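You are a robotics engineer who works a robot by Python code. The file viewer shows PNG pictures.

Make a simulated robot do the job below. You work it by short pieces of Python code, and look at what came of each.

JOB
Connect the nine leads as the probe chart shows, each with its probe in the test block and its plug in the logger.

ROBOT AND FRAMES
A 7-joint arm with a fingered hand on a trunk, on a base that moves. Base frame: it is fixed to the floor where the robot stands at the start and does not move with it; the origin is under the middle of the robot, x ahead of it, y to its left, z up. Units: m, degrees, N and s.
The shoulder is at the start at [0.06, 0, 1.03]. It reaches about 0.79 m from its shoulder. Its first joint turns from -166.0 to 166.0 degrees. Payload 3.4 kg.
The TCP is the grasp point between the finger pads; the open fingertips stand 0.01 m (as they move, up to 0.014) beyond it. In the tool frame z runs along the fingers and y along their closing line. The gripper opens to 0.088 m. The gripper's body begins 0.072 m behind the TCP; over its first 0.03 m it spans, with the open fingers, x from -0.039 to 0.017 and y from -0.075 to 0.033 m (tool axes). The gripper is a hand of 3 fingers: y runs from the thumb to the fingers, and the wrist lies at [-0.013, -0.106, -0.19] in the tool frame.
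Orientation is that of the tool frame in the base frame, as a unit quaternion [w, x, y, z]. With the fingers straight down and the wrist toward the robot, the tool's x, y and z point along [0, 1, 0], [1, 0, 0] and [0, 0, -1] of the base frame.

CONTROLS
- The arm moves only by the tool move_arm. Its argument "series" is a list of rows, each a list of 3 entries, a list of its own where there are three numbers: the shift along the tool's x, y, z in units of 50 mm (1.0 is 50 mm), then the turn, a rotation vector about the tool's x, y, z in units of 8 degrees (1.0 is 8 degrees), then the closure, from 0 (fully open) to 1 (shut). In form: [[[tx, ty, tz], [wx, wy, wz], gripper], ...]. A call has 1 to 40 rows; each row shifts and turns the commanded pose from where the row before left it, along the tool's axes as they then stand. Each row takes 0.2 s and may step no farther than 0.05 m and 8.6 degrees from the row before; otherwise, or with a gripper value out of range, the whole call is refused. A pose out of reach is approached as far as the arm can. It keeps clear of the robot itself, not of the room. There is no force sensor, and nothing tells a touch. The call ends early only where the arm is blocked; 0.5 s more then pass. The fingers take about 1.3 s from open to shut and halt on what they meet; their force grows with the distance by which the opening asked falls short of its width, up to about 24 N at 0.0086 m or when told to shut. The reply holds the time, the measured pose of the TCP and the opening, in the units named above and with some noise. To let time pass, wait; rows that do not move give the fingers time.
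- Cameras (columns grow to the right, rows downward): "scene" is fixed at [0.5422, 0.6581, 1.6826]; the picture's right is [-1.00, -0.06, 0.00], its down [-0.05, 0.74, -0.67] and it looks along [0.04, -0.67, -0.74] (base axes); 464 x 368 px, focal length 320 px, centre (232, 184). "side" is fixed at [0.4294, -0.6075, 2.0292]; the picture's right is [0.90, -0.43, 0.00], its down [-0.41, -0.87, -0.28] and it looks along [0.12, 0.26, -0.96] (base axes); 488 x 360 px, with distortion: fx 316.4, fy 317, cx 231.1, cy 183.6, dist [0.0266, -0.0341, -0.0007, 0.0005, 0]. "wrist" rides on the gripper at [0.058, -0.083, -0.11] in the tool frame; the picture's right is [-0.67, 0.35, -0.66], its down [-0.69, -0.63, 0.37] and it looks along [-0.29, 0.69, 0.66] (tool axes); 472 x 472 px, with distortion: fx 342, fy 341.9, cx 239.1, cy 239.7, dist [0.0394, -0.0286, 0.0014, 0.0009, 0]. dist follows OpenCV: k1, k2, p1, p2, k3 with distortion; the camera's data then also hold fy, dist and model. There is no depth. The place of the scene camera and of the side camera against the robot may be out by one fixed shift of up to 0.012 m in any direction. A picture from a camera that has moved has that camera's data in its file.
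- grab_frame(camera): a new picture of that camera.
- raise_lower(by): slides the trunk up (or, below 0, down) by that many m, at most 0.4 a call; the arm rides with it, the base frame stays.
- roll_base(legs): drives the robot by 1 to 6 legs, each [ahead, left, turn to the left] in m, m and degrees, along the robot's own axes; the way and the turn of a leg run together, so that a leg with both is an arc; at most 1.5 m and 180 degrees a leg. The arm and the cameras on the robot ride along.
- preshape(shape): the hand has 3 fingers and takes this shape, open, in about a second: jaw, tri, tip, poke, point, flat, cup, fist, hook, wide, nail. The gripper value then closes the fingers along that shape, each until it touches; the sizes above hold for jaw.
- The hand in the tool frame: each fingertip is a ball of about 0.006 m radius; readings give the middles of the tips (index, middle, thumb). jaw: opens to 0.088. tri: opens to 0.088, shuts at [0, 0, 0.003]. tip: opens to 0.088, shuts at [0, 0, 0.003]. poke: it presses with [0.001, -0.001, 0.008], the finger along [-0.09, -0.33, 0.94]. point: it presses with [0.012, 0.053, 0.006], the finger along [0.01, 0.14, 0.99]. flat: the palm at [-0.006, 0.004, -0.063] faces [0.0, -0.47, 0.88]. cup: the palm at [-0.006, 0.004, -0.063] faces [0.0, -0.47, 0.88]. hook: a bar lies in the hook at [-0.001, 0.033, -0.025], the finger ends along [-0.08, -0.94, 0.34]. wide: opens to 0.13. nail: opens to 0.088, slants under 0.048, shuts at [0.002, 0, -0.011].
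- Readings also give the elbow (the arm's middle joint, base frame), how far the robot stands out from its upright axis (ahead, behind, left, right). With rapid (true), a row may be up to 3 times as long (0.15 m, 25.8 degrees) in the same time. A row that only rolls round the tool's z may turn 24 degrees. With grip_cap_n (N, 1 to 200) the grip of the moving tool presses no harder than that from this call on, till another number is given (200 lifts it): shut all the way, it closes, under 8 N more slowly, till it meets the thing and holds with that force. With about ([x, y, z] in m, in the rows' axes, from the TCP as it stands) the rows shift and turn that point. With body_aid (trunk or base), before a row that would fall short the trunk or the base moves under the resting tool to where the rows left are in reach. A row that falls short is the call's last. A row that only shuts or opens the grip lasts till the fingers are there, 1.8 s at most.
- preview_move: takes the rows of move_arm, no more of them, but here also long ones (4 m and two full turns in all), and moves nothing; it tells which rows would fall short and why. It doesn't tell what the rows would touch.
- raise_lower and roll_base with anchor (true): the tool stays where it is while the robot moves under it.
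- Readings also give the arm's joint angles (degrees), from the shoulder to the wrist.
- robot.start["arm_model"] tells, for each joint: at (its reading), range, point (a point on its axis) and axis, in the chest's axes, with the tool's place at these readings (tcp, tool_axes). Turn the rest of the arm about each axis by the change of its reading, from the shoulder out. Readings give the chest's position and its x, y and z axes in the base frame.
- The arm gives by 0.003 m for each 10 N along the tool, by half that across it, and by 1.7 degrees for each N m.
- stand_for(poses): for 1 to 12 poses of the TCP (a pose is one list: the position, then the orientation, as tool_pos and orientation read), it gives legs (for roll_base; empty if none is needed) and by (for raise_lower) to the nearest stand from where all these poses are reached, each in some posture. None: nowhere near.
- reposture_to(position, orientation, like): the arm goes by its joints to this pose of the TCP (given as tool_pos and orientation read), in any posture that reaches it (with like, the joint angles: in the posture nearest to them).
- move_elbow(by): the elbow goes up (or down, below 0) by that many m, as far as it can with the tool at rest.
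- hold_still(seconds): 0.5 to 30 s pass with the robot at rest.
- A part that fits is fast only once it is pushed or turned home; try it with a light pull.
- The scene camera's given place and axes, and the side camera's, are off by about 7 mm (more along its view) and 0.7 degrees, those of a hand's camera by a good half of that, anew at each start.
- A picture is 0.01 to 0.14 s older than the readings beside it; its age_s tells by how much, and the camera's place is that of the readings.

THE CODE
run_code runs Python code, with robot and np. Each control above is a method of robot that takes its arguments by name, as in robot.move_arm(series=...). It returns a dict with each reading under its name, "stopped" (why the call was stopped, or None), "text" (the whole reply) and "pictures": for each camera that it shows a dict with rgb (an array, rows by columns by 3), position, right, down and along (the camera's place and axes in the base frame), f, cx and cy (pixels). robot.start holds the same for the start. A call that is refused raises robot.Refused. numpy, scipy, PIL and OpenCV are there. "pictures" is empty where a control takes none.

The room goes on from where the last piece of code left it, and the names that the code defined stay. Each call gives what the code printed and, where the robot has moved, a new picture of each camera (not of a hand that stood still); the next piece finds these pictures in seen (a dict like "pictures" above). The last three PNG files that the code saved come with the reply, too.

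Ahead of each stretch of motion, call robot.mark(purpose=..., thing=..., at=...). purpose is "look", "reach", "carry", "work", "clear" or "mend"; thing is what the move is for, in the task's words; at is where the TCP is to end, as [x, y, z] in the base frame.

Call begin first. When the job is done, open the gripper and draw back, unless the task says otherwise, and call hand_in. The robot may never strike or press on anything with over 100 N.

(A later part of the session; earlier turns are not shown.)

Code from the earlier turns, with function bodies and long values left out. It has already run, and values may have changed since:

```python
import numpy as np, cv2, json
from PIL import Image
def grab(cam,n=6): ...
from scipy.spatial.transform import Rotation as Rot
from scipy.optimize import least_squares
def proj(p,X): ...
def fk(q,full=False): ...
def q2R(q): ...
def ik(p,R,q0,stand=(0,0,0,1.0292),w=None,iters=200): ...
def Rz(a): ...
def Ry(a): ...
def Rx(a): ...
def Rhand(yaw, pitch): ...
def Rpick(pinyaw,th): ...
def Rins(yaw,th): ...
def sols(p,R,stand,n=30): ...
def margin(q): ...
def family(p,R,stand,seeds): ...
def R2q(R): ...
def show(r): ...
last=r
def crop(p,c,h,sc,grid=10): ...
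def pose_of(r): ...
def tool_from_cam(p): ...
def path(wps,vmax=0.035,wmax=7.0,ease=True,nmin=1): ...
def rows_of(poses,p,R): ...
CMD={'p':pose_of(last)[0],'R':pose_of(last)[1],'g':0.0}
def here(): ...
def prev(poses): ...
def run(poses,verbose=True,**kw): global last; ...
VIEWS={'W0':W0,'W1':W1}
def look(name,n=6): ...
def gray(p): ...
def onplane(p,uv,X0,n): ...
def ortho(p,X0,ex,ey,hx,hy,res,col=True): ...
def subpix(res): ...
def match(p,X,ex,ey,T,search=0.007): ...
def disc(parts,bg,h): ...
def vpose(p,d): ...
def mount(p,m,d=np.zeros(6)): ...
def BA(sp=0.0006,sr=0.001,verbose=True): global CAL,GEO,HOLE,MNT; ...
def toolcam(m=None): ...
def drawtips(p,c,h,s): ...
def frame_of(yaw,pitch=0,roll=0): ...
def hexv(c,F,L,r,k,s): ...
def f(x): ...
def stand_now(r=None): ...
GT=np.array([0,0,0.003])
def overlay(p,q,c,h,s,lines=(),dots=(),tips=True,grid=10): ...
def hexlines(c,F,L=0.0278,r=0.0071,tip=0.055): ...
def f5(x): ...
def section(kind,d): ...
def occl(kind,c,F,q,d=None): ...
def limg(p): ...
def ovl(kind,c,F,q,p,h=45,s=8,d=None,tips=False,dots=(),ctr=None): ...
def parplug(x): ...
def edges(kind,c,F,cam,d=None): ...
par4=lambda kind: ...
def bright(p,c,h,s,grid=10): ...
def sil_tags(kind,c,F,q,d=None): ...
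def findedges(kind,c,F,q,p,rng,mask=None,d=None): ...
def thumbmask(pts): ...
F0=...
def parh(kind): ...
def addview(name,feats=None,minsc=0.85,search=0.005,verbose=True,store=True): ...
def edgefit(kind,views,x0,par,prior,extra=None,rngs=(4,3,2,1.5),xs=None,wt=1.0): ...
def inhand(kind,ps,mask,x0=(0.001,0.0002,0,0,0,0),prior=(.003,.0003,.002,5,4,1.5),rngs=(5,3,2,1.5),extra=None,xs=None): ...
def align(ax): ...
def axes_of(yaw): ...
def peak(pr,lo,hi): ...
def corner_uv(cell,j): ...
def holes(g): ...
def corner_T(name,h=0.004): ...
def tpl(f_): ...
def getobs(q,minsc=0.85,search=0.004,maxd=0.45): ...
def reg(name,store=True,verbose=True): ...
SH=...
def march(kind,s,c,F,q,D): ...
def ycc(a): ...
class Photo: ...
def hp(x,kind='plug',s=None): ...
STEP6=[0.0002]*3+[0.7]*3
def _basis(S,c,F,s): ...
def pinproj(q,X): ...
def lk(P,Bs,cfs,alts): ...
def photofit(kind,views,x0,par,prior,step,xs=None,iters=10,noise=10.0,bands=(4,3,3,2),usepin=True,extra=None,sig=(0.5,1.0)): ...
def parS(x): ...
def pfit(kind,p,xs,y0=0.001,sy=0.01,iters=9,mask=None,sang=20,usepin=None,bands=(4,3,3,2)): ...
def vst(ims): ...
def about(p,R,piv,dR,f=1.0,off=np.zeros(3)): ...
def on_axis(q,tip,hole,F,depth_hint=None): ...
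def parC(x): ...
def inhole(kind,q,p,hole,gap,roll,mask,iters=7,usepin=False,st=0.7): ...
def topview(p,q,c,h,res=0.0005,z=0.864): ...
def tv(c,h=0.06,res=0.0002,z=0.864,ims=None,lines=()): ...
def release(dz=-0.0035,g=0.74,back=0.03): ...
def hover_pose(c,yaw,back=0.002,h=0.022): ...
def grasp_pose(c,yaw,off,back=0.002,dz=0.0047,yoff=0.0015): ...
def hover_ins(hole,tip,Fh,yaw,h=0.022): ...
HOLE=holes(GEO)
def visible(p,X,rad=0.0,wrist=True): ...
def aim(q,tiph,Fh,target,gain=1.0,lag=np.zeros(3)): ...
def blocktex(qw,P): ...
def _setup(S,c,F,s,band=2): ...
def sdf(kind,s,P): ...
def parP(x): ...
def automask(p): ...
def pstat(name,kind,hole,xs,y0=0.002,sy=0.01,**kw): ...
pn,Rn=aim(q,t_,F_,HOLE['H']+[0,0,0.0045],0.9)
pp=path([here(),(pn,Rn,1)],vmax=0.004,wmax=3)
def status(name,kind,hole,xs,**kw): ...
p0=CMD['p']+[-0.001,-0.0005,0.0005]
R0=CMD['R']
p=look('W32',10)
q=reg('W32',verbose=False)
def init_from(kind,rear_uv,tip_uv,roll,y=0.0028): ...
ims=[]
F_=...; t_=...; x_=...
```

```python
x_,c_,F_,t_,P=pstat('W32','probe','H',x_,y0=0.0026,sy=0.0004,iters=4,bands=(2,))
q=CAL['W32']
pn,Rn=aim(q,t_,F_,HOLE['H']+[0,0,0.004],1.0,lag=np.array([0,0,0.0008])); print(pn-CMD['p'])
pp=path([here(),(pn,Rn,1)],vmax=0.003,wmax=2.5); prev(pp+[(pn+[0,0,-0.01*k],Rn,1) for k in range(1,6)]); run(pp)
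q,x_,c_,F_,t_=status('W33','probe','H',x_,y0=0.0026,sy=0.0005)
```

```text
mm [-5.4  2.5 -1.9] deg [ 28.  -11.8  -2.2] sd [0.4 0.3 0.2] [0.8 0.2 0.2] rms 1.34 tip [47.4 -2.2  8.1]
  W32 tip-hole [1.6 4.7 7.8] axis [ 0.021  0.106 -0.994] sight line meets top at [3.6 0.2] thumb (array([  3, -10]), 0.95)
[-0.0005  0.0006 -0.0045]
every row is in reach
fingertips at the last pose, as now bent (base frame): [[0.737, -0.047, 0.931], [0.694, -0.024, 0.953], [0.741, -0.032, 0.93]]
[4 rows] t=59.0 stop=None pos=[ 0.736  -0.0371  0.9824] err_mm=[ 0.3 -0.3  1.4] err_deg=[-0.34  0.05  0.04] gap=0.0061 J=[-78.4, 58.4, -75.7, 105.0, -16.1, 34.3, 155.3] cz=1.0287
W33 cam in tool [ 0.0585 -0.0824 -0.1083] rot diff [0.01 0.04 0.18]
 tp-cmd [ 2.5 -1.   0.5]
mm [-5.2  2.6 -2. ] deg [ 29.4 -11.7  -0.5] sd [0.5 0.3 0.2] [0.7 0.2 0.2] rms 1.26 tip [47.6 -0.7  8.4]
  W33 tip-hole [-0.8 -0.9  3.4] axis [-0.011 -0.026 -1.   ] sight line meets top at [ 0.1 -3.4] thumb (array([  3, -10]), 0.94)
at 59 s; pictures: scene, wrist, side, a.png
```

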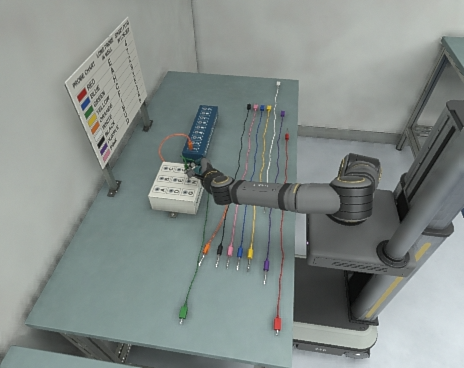

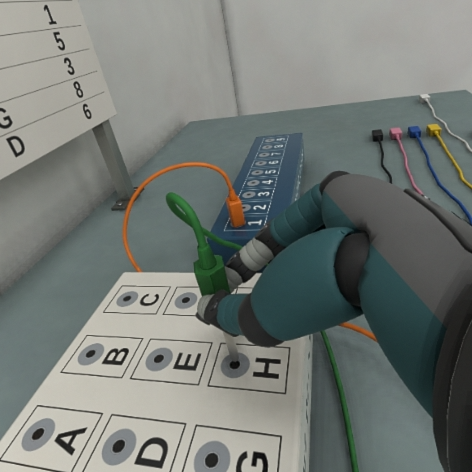

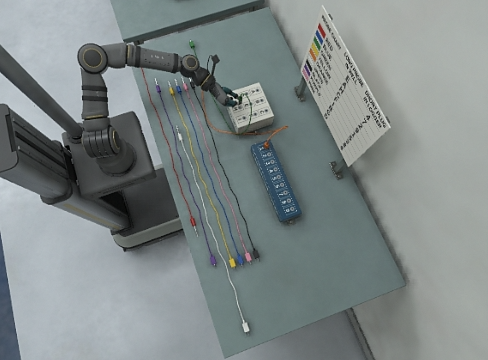

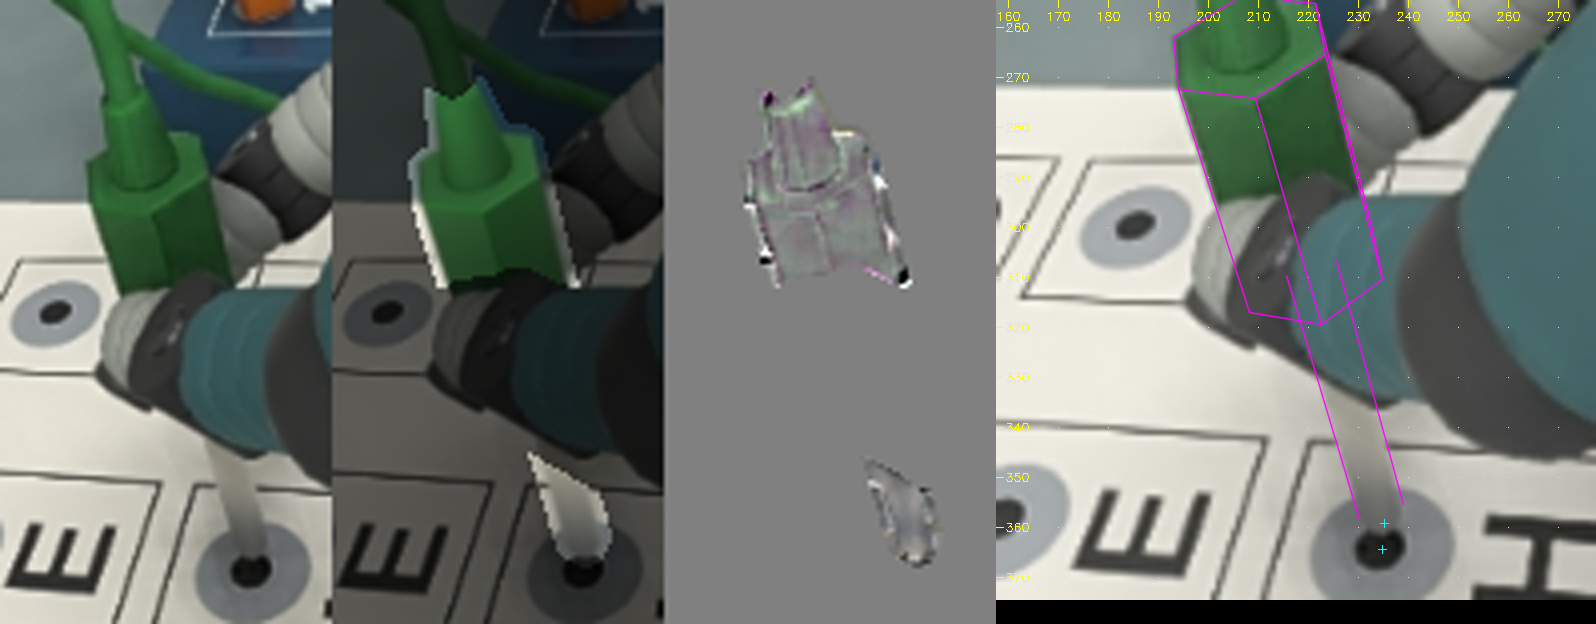

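```python
robot.mark(purpose='work',thing='probe of the green lead into well H',at=(CMD['p']+[0,0,-0.044]).round(3).tolist())
p0=CMD['p']+[0.0007,0.0016,0]; R0=CMD['R']
run([(p0,R0,1),(p0+[0,0,-0.0012],R0,1),(p0+[0,0,-0.003],R0,1)])
q,x_,c_,F_,t_=status('W34','probe','H',x_,y0=0.0026,sy=0.0005)
```

```text
[3 rows] t=60.0 stop=None pos=[ 0.7377 -0.0379  0.9778] err_mm=[ 1.3 -2.7 -0.2] err_deg=[-0.34  0.05  0.04] gap=0.0061 J=[-78.0, 59.1, -75.2, 104.6, -15.8, 34.3, 155.6] cz=1.0287
W34 cam in tool [ 0.0569 -0.0836 -0.1094] rot diff [-0.08  0.06  0.02]
 tp-cmd [ 3.4 -1.1 -0.8]
mm [-5.4  2.6 -2.1] deg [ 28.8 -13.3  -0.2] sd [0.5 0.4 0.2] [0.7 0.3 0.2] rms 1.42 tip [47.1 -0.7  9.7]
  W34 tip-hole [-0.4  1.1 -0.7] axis [-0.038 -0.018 -0.999] sight line meets top at [-0.6  1.6] thumb (array([  3, -10]), 0.93)
at 60 s; pictures: scene, wrist, side, a.png
```

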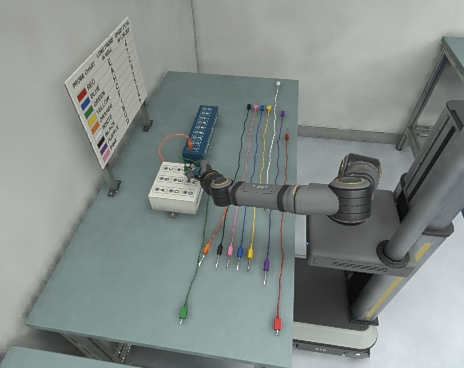

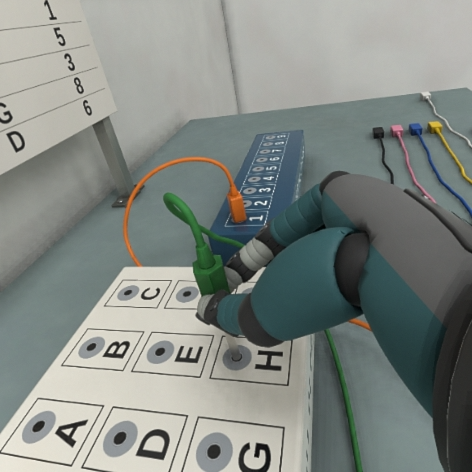

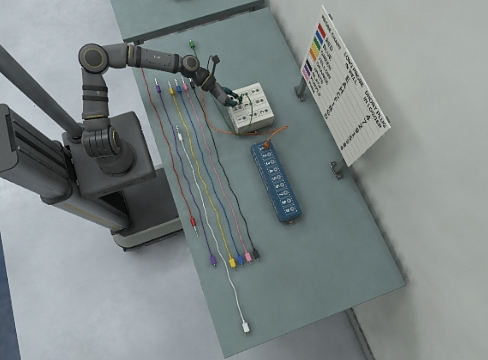

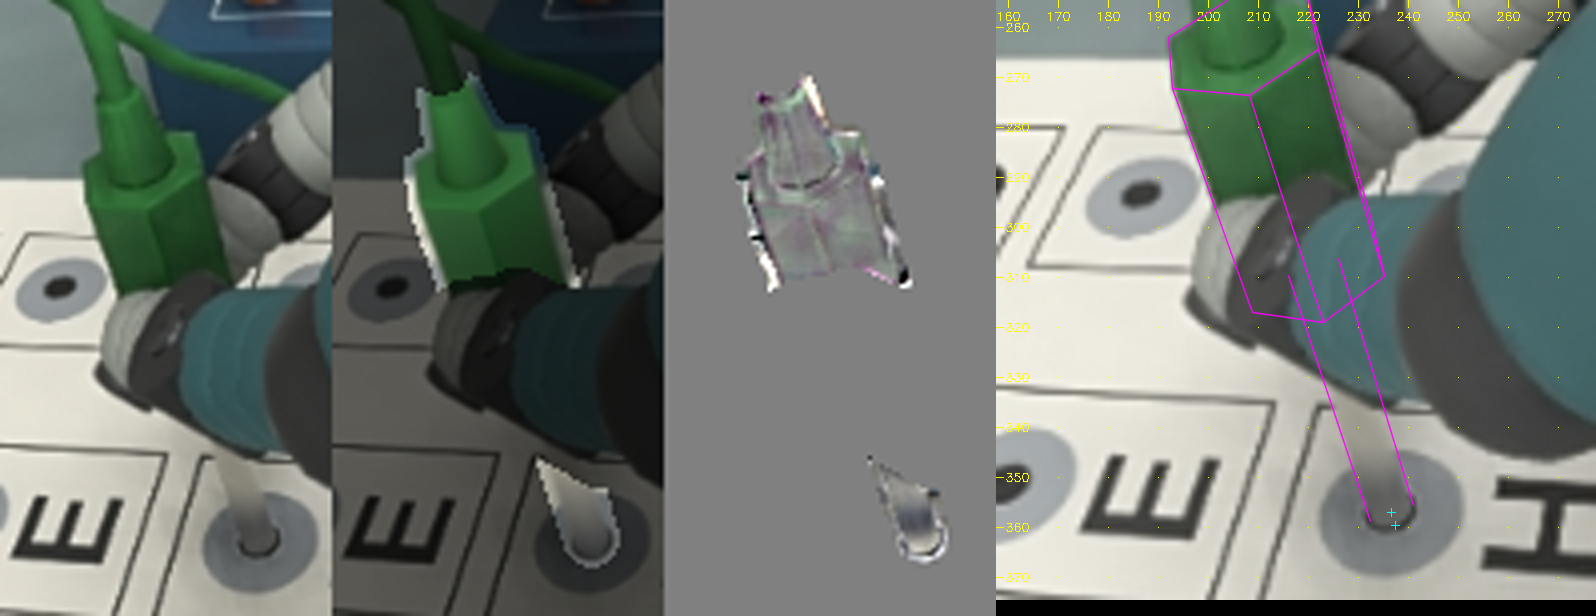

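```python
p0=CMD['p'].copy(); R0=CMD['R']; d=np.array([-0.0018,-0.0007,0])
run([(p0+0.5*d+[0,0,-0.003],R0,1),(p0+d+[0,0,-0.008],R0,1),(p0+d+[0,0,-0.013],R0,1),(p0+d+[0,0,-0.018],R0,1)])
def holestat(name,kind,hole,gap,roll,st=1.5,iters=8):
    p=look(name,8); q=reg(name,verbose=False,store=False); print(' tp-cmd',((q['tp']-CMD['p'])*1000).round(1))
    xo,cfs,P=inhole(kind,q,p,hole,gap,roll,automask(p),iters=iters,st=st); print(' thumb',p['thumb'])
    a=P.picture(*cfs,4); b=bright(p,(218,315),60,5); h=max(a.shape[0],b.shape[0])
    Image.fromarray(np.hstack([np.pad(i,((0,h-i.shape[0]),(0,0),(0,0))) for i in(a,b)])).save('a.png'); return q,xo
def roll_of(q,F): y=q['tR']@F[:,1]; return np.degrees(np.arctan2(y[1],y[0]))-90
q,xo=holestat('W35','probe','H',0.0205,roll_of(q,F_))
```

```text
[4 rows] t=61.3 stop=None pos=[ 0.7356 -0.0362  0.9611] err_mm=[ 1.  -0.3  1.1] err_deg=[-0.21 -0.12 -0.01] gap=0.0073 J=[-78.6, 62.7, -75.4, 105.8, -11.6, 32.5, 154.9] cz=1.0277
W35 cam in tool [ 0.0576 -0.0815 -0.1095] rot diff [ 0.07 -0.07  0.05]
 tp-cmd [ 2.  -0.7  1. ]
in hole: lateral [0. 0.] gap mm 24.4 +- 0.4 roll,tilt [-223.    -1.9   -2.1] rms 1.44 centre in F0 [-6.6  3.  -2.7]
 thumb (array([  3, -13]), 0.92)
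at 61 s; pictures: scene, wrist, side, a.png
```

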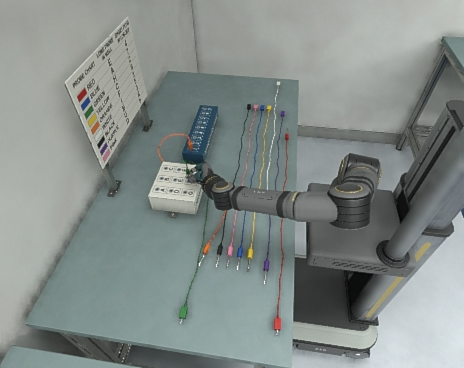

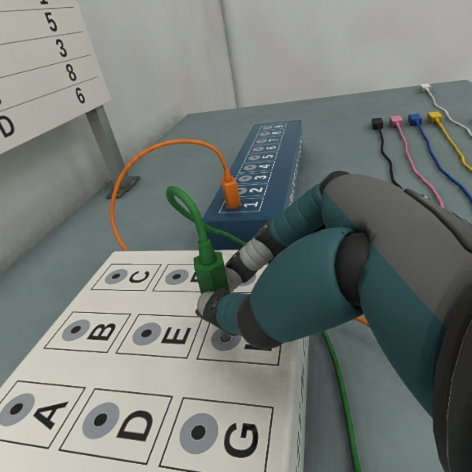

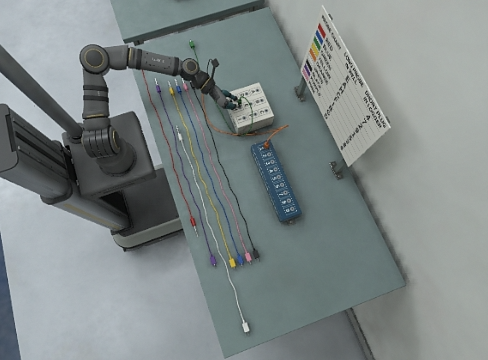

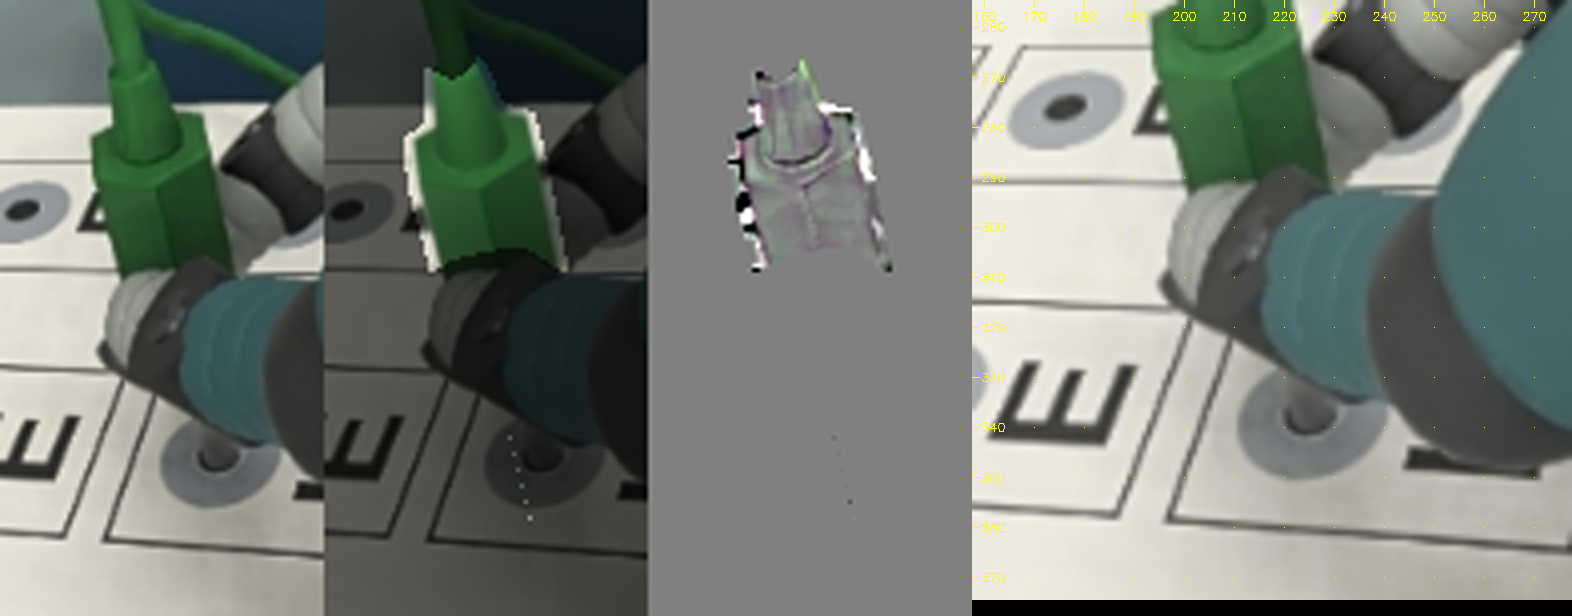

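```python
p0=CMD['p'].copy(); R0=CMD['R']; d=np.array([0.001,-0.0009,0])
run([(p0+0.6*d+[0,0,-0.005],R0,1),(p0+d+[0,0,-0.012],R0,1),(p0+d+[0,0,-0.019],R0,1),(p0+d+[0,0,-0.024],R0,1),(p0+d+[0,0,-0.0275],R0,1)],grip_cap_n=20)
q,xo=holestat('W36','probe','H',0.002,xo[3],st=0.7)
```

```text
[5 rows] t=62.8 stop=None pos=[ 0.7351 -0.0362  0.9367] err_mm=[-0.5  0.6  4.2] err_deg=[-0.55 -0.33  0.1 ] gap=0.0051 J=[-78.1, 68.7, -74.8, 105.7, -5.1, 30.4, 153.7] cz=1.0299
W36 cam in tool [ 0.059  -0.083  -0.1078] rot diff [-0.08 -0.04  0.02]
 tp-cmd [1.8 0.3 4.4]
in hole: lateral [-0.1 -0. ] gap mm 0.9 +- 0.2 roll,tilt [-221.5    0.3   -0.7] rms 1.56 centre in F0 [-6.9  4.4 -3.5]
 thumb (array([  4, -14]), 0.92)
at 63 s; pictures: scene, wrist, side, a.png
```

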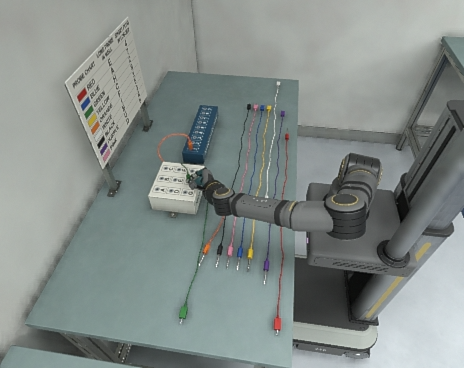

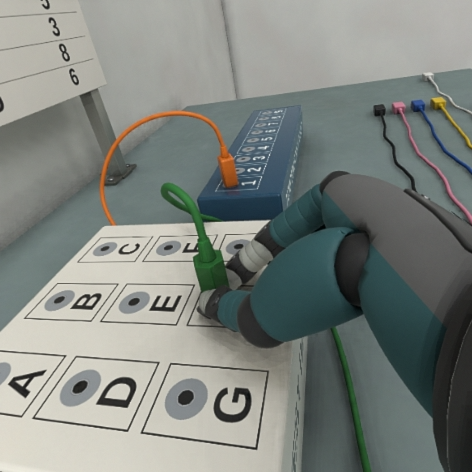

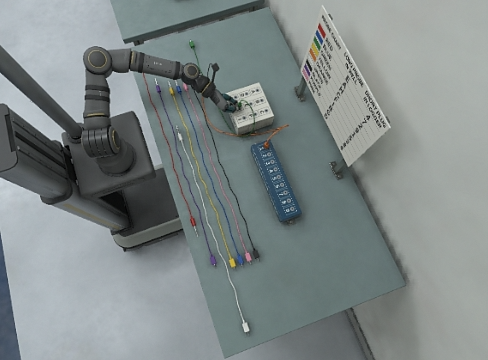

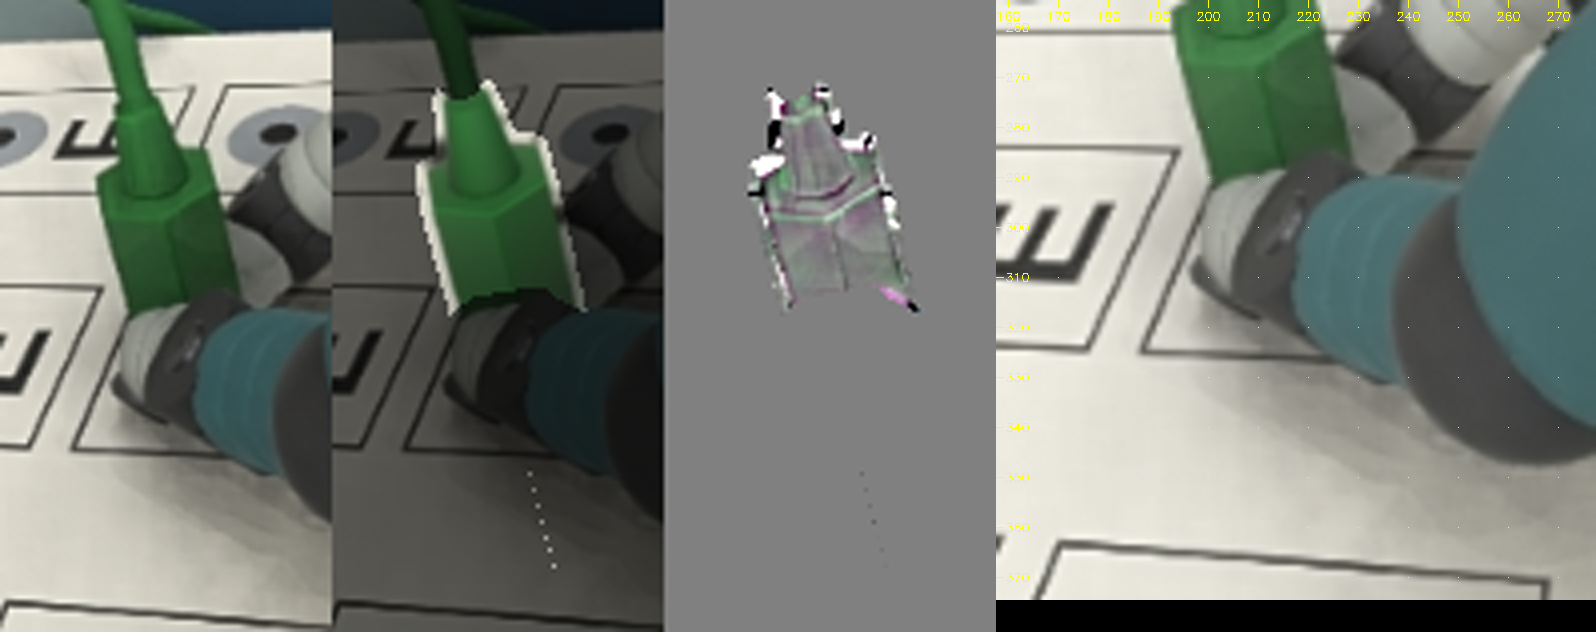

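```python
def inhole(kind,q,p,hole,gap,roll,mask,iters=10,usepin=False,st=0.7,bands=(4,3,3,2)):
    s=dict(SH[kind],pin=0.003)
    def par(x):
        F=Rot.from_rotvec(np.radians([x[4],x[5],0])).as_matrix()@Rz(x[3])@Ry(90)
        return [(HOLE[hole]+[x[0],x[1],0]-F[:,0]*(s['L']/2+x[2]),F,s)]
    best=None
    for g0 in (gap,gap+0.002):
        x,sd_,e,PH=photofit(kind,[(q,p,mask)],[0,0,g0,roll,0,0],par,[.00025,.00025,.01,30,st,st],STEP6,iters=iters,usepin=usepin,bands=bands)
        if best is None or e<best[2]: best=(x,sd_,e,PH)
        print('  try',round(x[2]*1000,1),round(e,2),end='')
    x,sd_,e,PH=best; c=par(x)[0][0]
    print('\n in hole: lateral',(x[:2]*1000).round(1),'gap mm',round(x[2]*1000,1),'+-',round(sd_[2]*1000,1),'roll,tilt',x[3:].round(1),'rms',round(e,2),'centre in F0',(F0.T@(q['tR'].T@(c-q['tp'])-GT)*1000).round(1))
    return x,par(x)[0],PH[0]
p=VIEWS['W36']; xo,cfs,P=inhole('probe',q,p,'H',0.001,xo[3],automask(p))
Image.fromarray(P.picture(*cfs,6)).save('a.png'); print('G height',(q['tp']+q['tR']@GT-HOLE['H'])*1000)
```

```text
try 0.3 1.35  try 2.1 1.75
 in hole: lateral [-0.3 -0.1] gap mm 0.3 +- 0.2 roll,tilt [-221.3    0.3   -0.5] rms 1.35 centre in F0 [-6.4  4.5 -3.3]
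G height [-1.347   4.1067  7.0039]
at 63 s; pictures: a.png
```

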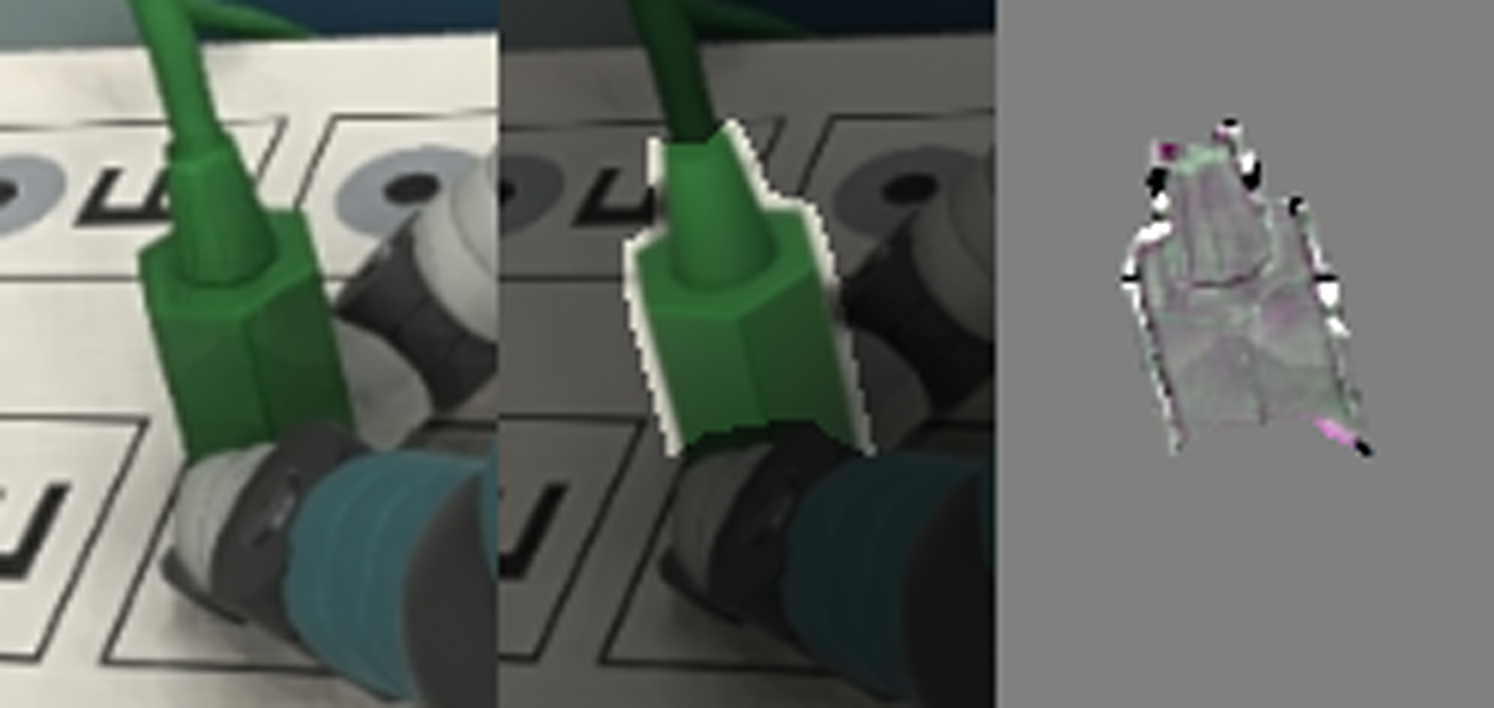

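```python
import inspect
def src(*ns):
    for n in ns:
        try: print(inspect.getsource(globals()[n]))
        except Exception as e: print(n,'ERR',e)
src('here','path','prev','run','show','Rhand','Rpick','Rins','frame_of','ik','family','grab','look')
```

```text
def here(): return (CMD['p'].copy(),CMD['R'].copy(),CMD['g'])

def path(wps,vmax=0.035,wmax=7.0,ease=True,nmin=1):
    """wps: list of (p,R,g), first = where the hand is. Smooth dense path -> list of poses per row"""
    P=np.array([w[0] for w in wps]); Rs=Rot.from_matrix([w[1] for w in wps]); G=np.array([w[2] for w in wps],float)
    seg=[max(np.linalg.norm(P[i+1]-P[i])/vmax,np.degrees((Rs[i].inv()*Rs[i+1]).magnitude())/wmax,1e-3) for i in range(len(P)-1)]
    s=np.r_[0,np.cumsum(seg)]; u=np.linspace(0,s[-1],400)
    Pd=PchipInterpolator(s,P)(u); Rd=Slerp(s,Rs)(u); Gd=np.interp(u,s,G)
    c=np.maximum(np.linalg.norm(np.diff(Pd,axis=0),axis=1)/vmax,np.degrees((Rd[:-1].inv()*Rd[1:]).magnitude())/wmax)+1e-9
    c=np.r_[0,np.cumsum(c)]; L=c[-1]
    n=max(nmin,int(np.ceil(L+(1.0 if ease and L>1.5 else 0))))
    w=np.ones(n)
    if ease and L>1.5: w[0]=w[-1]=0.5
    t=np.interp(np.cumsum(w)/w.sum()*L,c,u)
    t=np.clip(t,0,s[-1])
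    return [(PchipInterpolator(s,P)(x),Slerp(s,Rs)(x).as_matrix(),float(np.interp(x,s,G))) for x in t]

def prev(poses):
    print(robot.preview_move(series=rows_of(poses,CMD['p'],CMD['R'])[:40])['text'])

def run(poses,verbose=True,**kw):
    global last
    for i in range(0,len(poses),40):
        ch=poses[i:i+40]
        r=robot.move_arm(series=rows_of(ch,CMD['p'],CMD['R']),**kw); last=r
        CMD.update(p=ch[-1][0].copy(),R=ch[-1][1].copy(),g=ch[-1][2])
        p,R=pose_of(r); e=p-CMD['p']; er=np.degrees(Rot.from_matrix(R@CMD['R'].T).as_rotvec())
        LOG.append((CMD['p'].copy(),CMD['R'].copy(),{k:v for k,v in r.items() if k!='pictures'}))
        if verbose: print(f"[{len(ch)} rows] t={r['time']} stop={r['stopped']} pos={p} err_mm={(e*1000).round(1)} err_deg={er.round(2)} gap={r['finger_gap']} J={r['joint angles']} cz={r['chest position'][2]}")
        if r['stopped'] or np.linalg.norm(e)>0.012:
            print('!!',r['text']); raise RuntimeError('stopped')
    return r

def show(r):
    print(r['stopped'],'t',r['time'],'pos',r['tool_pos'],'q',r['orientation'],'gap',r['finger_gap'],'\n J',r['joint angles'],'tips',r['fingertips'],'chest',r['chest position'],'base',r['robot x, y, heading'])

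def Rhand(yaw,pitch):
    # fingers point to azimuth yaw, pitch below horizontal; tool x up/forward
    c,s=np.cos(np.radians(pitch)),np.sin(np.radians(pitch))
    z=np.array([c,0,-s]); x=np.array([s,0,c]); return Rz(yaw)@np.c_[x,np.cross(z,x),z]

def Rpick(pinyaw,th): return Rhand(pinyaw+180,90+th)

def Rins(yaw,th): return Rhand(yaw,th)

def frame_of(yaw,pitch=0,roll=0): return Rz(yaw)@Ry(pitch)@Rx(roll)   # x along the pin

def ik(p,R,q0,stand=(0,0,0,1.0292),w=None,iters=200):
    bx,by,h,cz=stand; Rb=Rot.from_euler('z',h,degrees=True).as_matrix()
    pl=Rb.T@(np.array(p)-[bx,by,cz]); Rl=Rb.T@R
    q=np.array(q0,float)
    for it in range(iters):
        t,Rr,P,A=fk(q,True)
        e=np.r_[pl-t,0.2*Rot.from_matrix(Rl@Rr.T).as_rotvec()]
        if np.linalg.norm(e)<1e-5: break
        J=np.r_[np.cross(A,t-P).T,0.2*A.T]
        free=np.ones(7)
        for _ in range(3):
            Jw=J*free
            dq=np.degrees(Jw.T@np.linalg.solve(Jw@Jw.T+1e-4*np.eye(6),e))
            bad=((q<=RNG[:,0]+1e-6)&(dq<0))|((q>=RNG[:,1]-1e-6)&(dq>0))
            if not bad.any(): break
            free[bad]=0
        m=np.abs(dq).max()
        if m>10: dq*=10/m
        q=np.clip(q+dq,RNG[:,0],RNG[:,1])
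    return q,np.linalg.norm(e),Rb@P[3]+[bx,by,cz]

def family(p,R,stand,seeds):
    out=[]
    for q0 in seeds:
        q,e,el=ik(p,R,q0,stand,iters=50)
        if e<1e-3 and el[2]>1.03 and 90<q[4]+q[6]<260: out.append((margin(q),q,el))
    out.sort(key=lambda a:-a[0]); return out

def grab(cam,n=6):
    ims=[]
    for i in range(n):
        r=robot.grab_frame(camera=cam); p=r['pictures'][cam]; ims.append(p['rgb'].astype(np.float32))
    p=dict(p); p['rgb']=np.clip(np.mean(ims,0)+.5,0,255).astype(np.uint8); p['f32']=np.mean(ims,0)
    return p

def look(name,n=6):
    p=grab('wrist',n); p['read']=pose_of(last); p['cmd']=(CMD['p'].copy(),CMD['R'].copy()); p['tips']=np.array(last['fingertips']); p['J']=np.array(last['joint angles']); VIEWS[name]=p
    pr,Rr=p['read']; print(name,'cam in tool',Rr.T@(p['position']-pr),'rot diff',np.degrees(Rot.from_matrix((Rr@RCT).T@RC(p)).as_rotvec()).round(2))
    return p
at 63 s; pictures: none, as the robot has not moved
```

```python
robot.mark(purpose='work',thing='green probe in well H',at=list(CMD['p']+[0,0,0.009]))
p0,R0,_=here()
run([(p0+[0,0,0.0045],R0,1),(p0+[0,0,0.009],R0,1)])
q,xo=holestat('W37','probe','H',0.0003,xo[3],st=0.7)
```

```text
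[2 rows] t=63.7 stop=None pos=[ 0.7373 -0.0352  0.9414] err_mm=[ 1.7  1.6 -0.1] err_deg=[-0.13  0.13  0.14] gap=0.0048 J=[-78.0, 67.8, -75.1, 105.3, -5.1, 31.1, 152.7] cz=1.0294
W37 cam in tool [ 0.0569 -0.0828 -0.1087] rot diff [0.11 0.07 0.06]
 tp-cmd [ 3.4  0.8 -1.2]
  try 0.8 1.33  try 0.8 1.48
 in hole: lateral [0.2 0.1] gap mm 0.8 +- 0.2 roll,tilt [-211.8   -0.5    0.9] rms 1.33 centre in F0 [-3.7  4.5 -2. ]
 thumb (array([  9, -10]), 0.91)
at 64 s; pictures: scene, wrist, side, a.png
```

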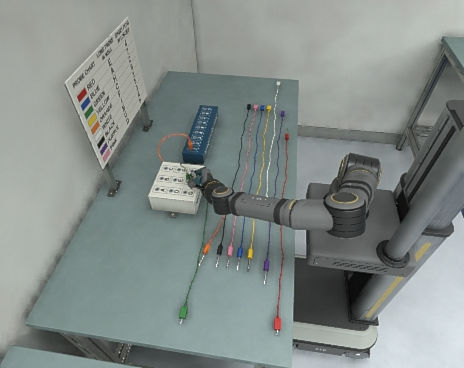

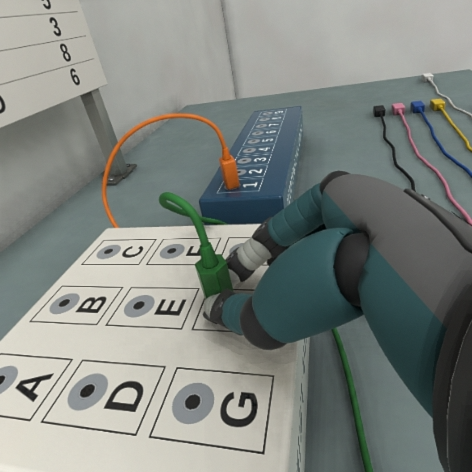

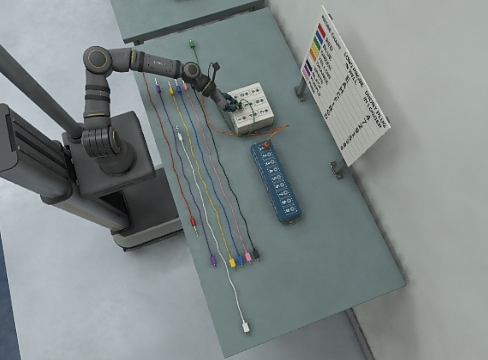

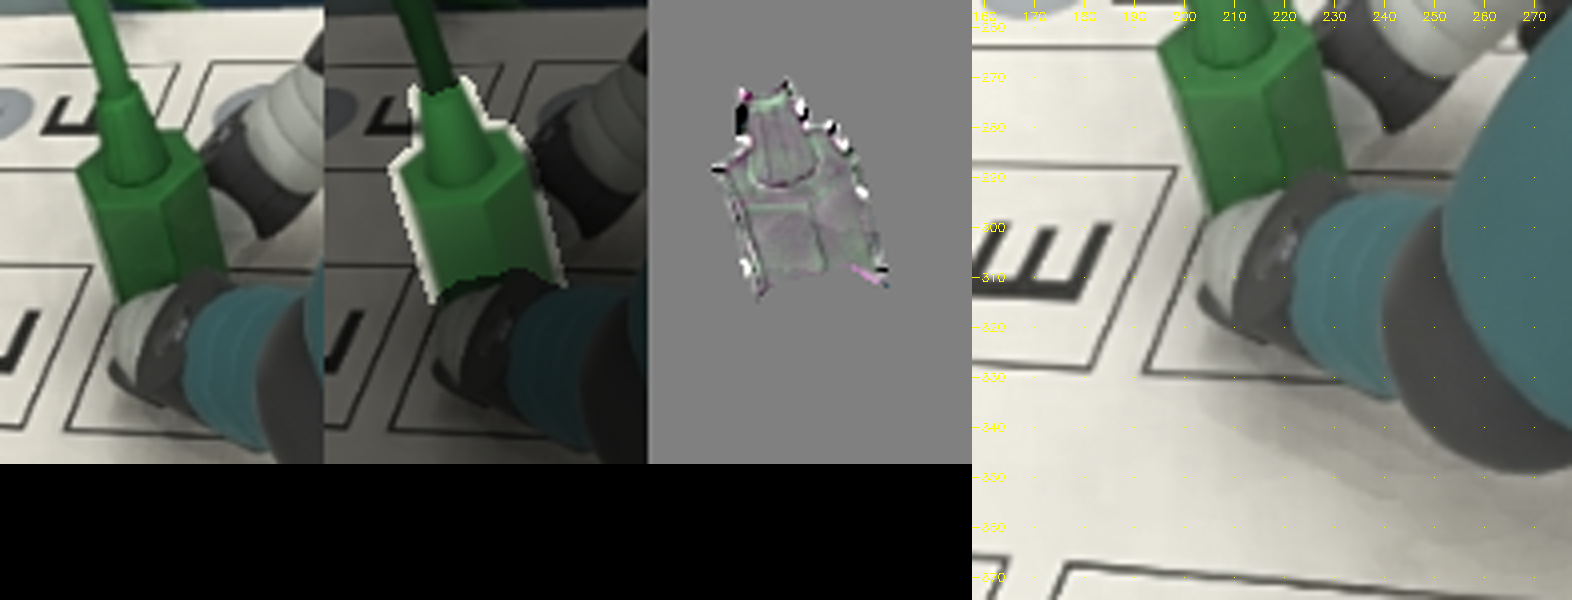

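```python
p0,R0,_=here()
run([(p0+[0,0,0.002],R0,1)])
q,xo=holestat('W38','probe','H',0.0005,xo[3],st=0.7)
S5=grab('scene',8); D5=grab('side',8)
Image.fromarray(tv((0.62,0.12),0.3,0.0008,0.864,(S5,D5))).save('b.png')
```

```text
[1 rows] t=64.4 stop=None pos=[ 0.7369 -0.0369  0.9433] err_mm=[ 1.3 -0.1 -0.2] err_deg=[-0.03  0.12  0.19] gap=0.0049 J=[-78.0, 67.5, -75.3, 105.5, -5.2, 31.0, 152.5] cz=1.0295
W38 cam in tool [ 0.0577 -0.0824 -0.108 ] rot diff [0.11 0.05 0.11]
 tp-cmd [ 3.5  0.  -1.2]
  try 2.2 1.3  try 2.2 1.31
 in hole: lateral [-0.1 -0. ] gap mm 2.2 +- 0.2 roll,tilt [-212.9   -0.2   -0.1] rms 1.3 centre in F0 [-3.3  4.1 -1.2]
 thumb (array([ 10, -10]), 0.9)
at 64 s; pictures: scene, wrist, side, a.png, b.png
```

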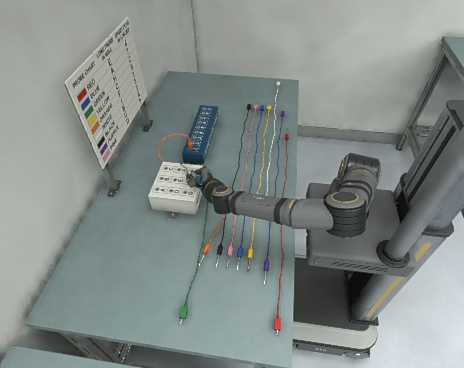

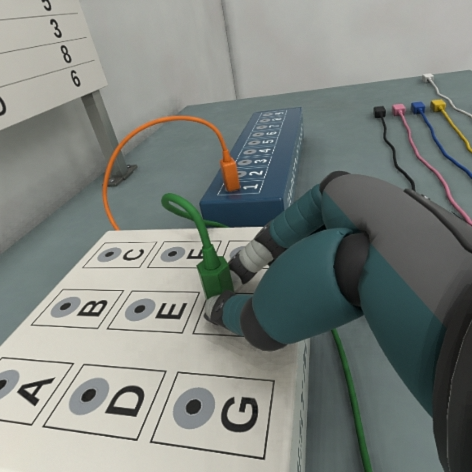

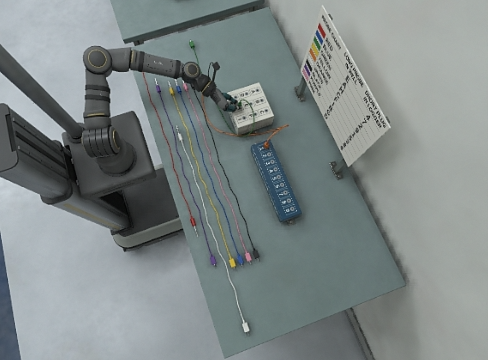

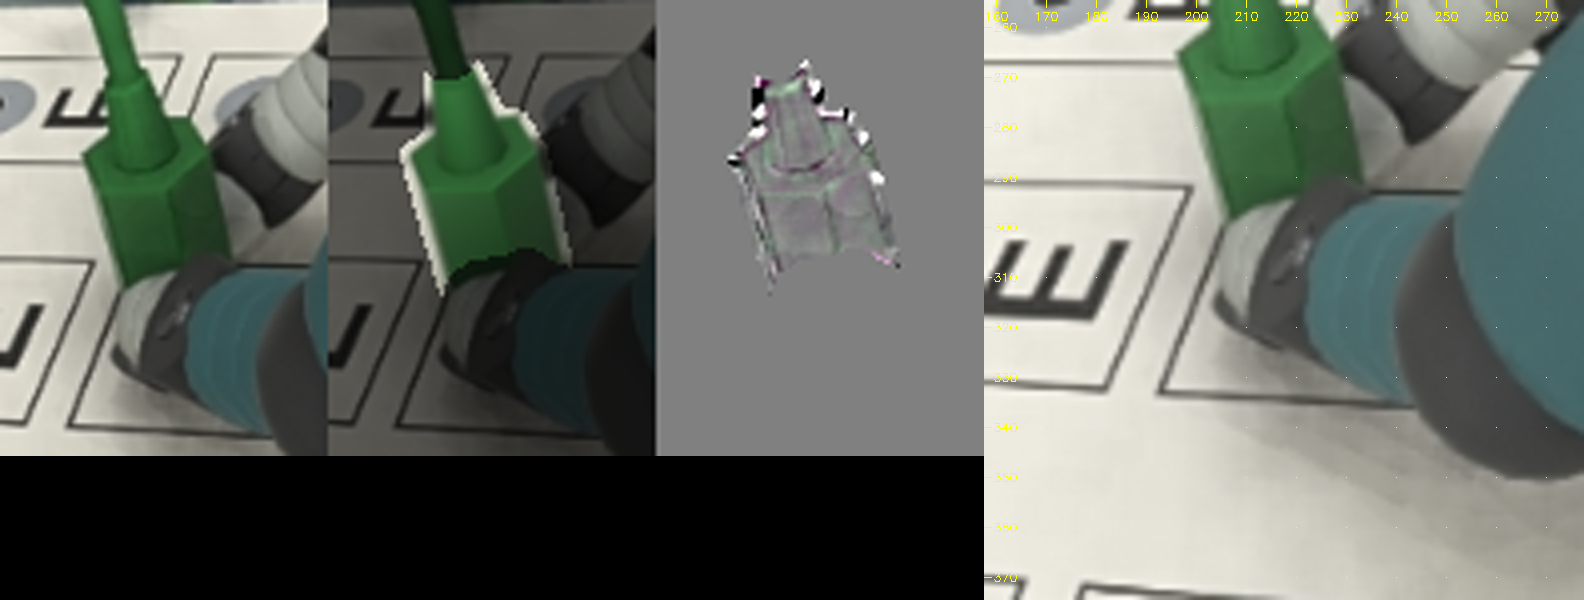

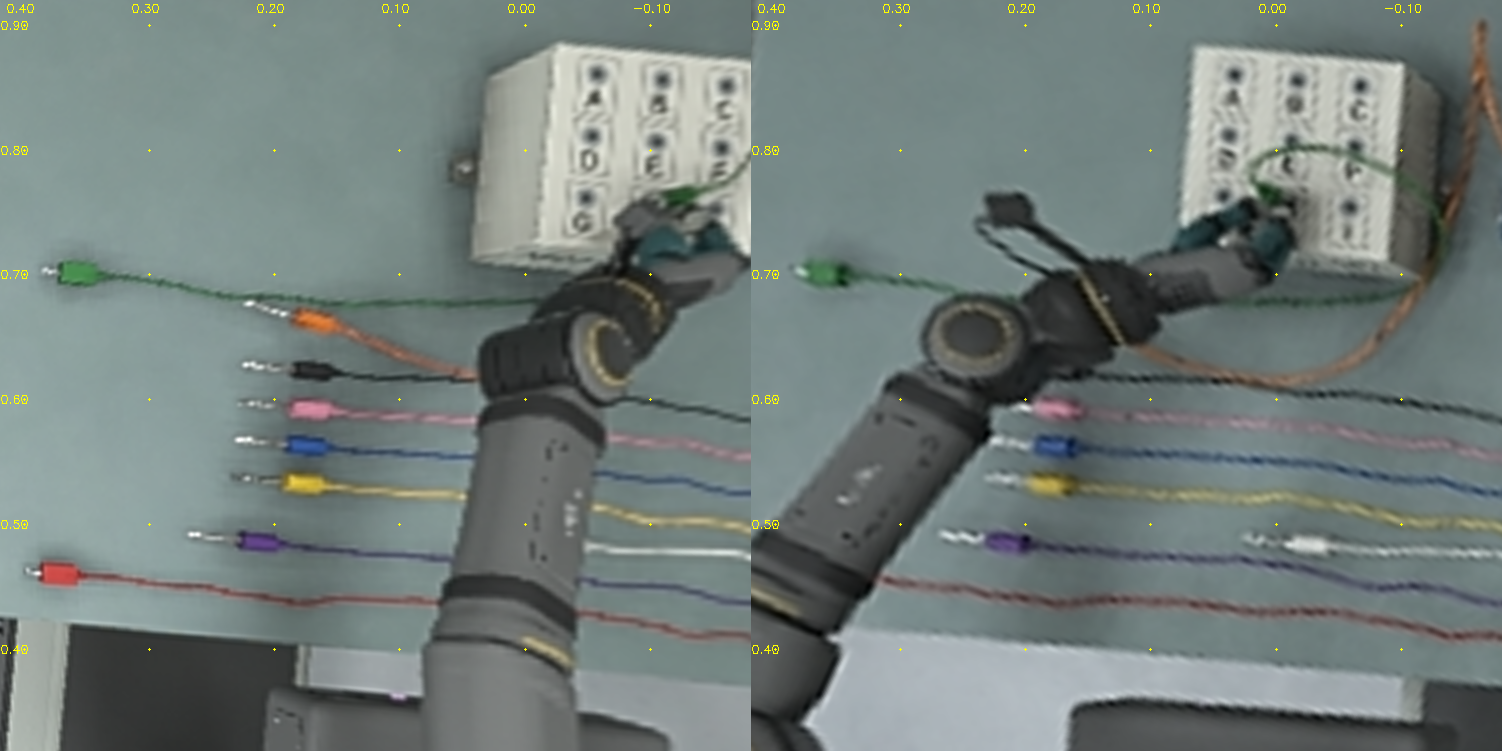

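```python
for n in VIEWS:
    if n in CAL and 'tp' in CAL[n]:
        p=VIEWS[n]; q=CAL[n]
        print(n,'cmd',(p['cmd'][0]*1000).round(1),'g',p['cmd'][2] if len(p['cmd'])>2 else '', 'tp-cmd',((q['tp']-p['cmd'][0])*1000).round(1),'read-cmd',((p['read'][0]-p['cmd'][0])*1000).round(1),'rot',np.degrees(Rot.from_matrix(q['tR']@p['cmd'][1].T).as_rotvec()).round(2),'thumb',p.get('thumb'))
print(last['text'])
```

```text
Traceback (most recent call last):
  File "code79", line 4, in <module>
    print(n,'cmd',(p['cmd'][0]*1000).round(1),'g',p['cmd'][2] if len(p['cmd'])>2 else '', 'tp-cmd',((q['tp']-p['cmd'][0])*1000).round(1),'read-cmd',((p['read'][0]-p['cmd'][0])*1000).round(1),'rot',np.degrees(Rot.from_matrix(q['tR']@p['cmd'][1].T).as_rotvec()).round(2),'thumb',p.get('thumb'))
                   ~^^^^^^^
KeyError: 'cmd'
at 64 s; pictures: none, as the robot has not moved
```

```python
for n in VIEWS:
    if n in CAL and 'tp' in CAL[n] and 'cmd' in VIEWS[n]:
        p=VIEWS[n]; q=CAL[n]
        print(n,'cmd',(p['cmd'][0]*1000).round(1),'tp-cmd',((q['tp']-p['cmd'][0])*1000).round(1),'read-cmd',((p['read'][0]-p['cmd'][0])*1000).round(1),'rot',np.degrees(Rot.from_matrix(q['tR']@p['cmd'][1].T).as_rotvec()).round(2),p.get('thumb'))
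print(last['text'])
```

```text
W2 cmd [ 570. -320. 1000.] tp-cmd [ 2.2 -3.5 -1.3] read-cmd [ 2.4 -3.8 -0.8] rot [ 0.05 -0.16  0.11] None
W3 cmd [ 632. -366.  905.] tp-cmd [ 1.  -0.4 -2.3] read-cmd [ 0.1 -0.7 -1.5] rot [-0.11 -0.17 -0.16] None
W4 cmd [ 633.4 -375.4  871.3] tp-cmd [ 0.4 -0.1 -0.1] read-cmd [ 0.1 -0.6  0.4] rot [0.09 0.17 0.07] None
W5 cmd [ 634.2 -375.4  868.5] tp-cmd [ 2.3 -0.9  1.9] read-cmd [1.  0.5 2. ] rot [-0.17 -0.04  0.05] None
W6 cmd [ 634.2 -369.4  904.5] tp-cmd [ 2.6 -1.5 -2. ] read-cmd [ 0.6 -1.2 -1.3] rot [-0.02  0.04  0.  ] None
W11 cmd [ 763.1 -227.4  963.3] tp-cmd [ 1.9 -1.  -0.4] read-cmd [ 0.8 -1.3 -0.6] rot [-0.13 -0.02  0.14] None
W12 cmd [ 761.1 -226.2  940.8] tp-cmd [ 2.  -0.7  0.6] read-cmd [ 2.  -0.   0.7] rot [-0.27  0.28  0.06] None
W14 cmd [ 761.5 -225.1  936.8] tp-cmd [ 0.7 -1.4 -1.4] read-cmd [-0.6 -0.3 -0.7] rot [0.09 0.05 0.13] None
W20 cmd [ 760.8 -226.   930.6] tp-cmd [ 1.4 -2.2 -1.1] read-cmd [ 0.  -1.2 -1.3] rot [-0.2  -0.16 -0.12] None
W23 cmd [ 626.6 -369.6  888.1] tp-cmd [ 0.4 -1.4 -1.9] read-cmd [-1.7  0.3 -0.2] rot [-0.1   0.03  0.12] None
W24 cmd [ 625.2 -372.9  864.7] tp-cmd [ 1.1 -1.2  2.9] read-cmd [ 1.  -1.7  3.6] rot [-0.48 -0.3  -0.2 ] None
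W27 cmd [ 738.8  -40.  1006. ] tp-cmd [ 2.9 -1.1 -2.4] read-cmd [ 0.4 -1.1 -1.9] rot [ 0.04 -0.15  0.07] (array([ 1, -3]), 0.91)
W28 cmd [737.4 -38.8 987.6] tp-cmd [ 2.2 -2.   0. ] read-cmd [ 0.6 -2.2  0.6] rot [-0.19 -0.15  0.1 ] (array([ 1, -3]), 0.92)
W29 cmd [736.9 -37.4 979.6] tp-cmd [ 2.8 -1.1  1.2] read-cmd [ 1.8 -0.7  1.2] rot [-0.22 -0.1   0.07] (array([  6, -10]), 0.92)
W30 cmd [734.7 -32.2 984.1] tp-cmd [ 2.3 -1.2 -1. ] read-cmd [ 0.  -0.9 -1.7] rot [-0.22  0.    0.07] (array([ 8, -8]), 0.89)
W31 cmd [737.2 -36.8 985.1] tp-cmd [ 2.9 -1.1 -0.1] read-cmd [ 1.4 -1.2 -0.4] rot [-0.21  0.09 -0.01] (array([  4, -11]), 0.94)
W32 cmd [736.2 -37.3 985.6] tp-cmd [ 2.7 -1.6  0.3] read-cmd [ 0.3 -1.3  0.1] rot [-0.22  0.07  0.02] (array([  3, -10]), 0.95)
W33 cmd [735.7 -36.8 981. ] tp-cmd [ 2.5 -1.   0.5] read-cmd [ 0.3 -0.3  1.4] rot [-0.33  0.02 -0.  ] (array([  3, -10]), 0.94)
W34 cmd [736.4 -35.2 978. ] tp-cmd [ 3.4 -1.1 -0.8] read-cmd [ 1.3 -2.7 -0.2] rot [-0.35  0.04  0.  ] (array([  3, -10]), 0.93)
W35 cmd [734.6 -35.9 960. ] tp-cmd [ 2.  -0.7  1. ] read-cmd [ 1.  -0.3  1.1] rot [-0.31 -0.12  0.01] (array([  3, -13]), 0.92)
W36 cmd [735.6 -36.8 932.5] tp-cmd [1.8 0.3 4.4] read-cmd [-0.5  0.6  4.2] rot [-0.5  -0.31  0.1 ] (array([  4, -14]), 0.92)
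W37 cmd [735.6 -36.8 941.5] tp-cmd [ 3.4  0.8 -1.2] read-cmd [ 1.7  1.6 -0.1] rot [-0.22  0.09 -0.03] (array([  9, -10]), 0.91)
W38 cmd [735.6 -36.8 943.5] tp-cmd [ 3.5  0.  -1.2] read-cmd [ 1.3 -0.1 -0.2] rot [-0.15  0.03  0.03] (array([ 10, -10]), 0.9)
time: 64.4
tool_pos: [0.7369, -0.0369, 0.9433]
orientation: [0.098, 0.878, -0.097, 0.458]
finger_gap: 0.0049
shape: tip
fingertips: [[0.0008, 0.0064, 0.0036], [-0.0076, -0.0021, -0.0504], [-0.0023, -0.0051, 0.0008]]
joint angles: [-78.0, 67.5, -75.3, 105.5, -5.2, 31.0, 152.5]
elbow: [0.3256, 0.2137, 1.1225]
joints allow a turn about the tool's z of: [230.0, -60.0]
trunk travel left (down, up): [-0.503, 0.087]
robot x, y, heading: [0.1619, -0.0047, -5.1]
stands out: [0.585, 0.273, 0.305, 0.257]
chest position: [0.1658, -0.0013, 1.0295]
chest axes: [[0.9963, -0.0857, -0.0002], [0.0857, 0.9963, -0.0014], [0.0003, 0.0014, 1.0]]
at 64 s; pictures: none, as the robot has not moved
```

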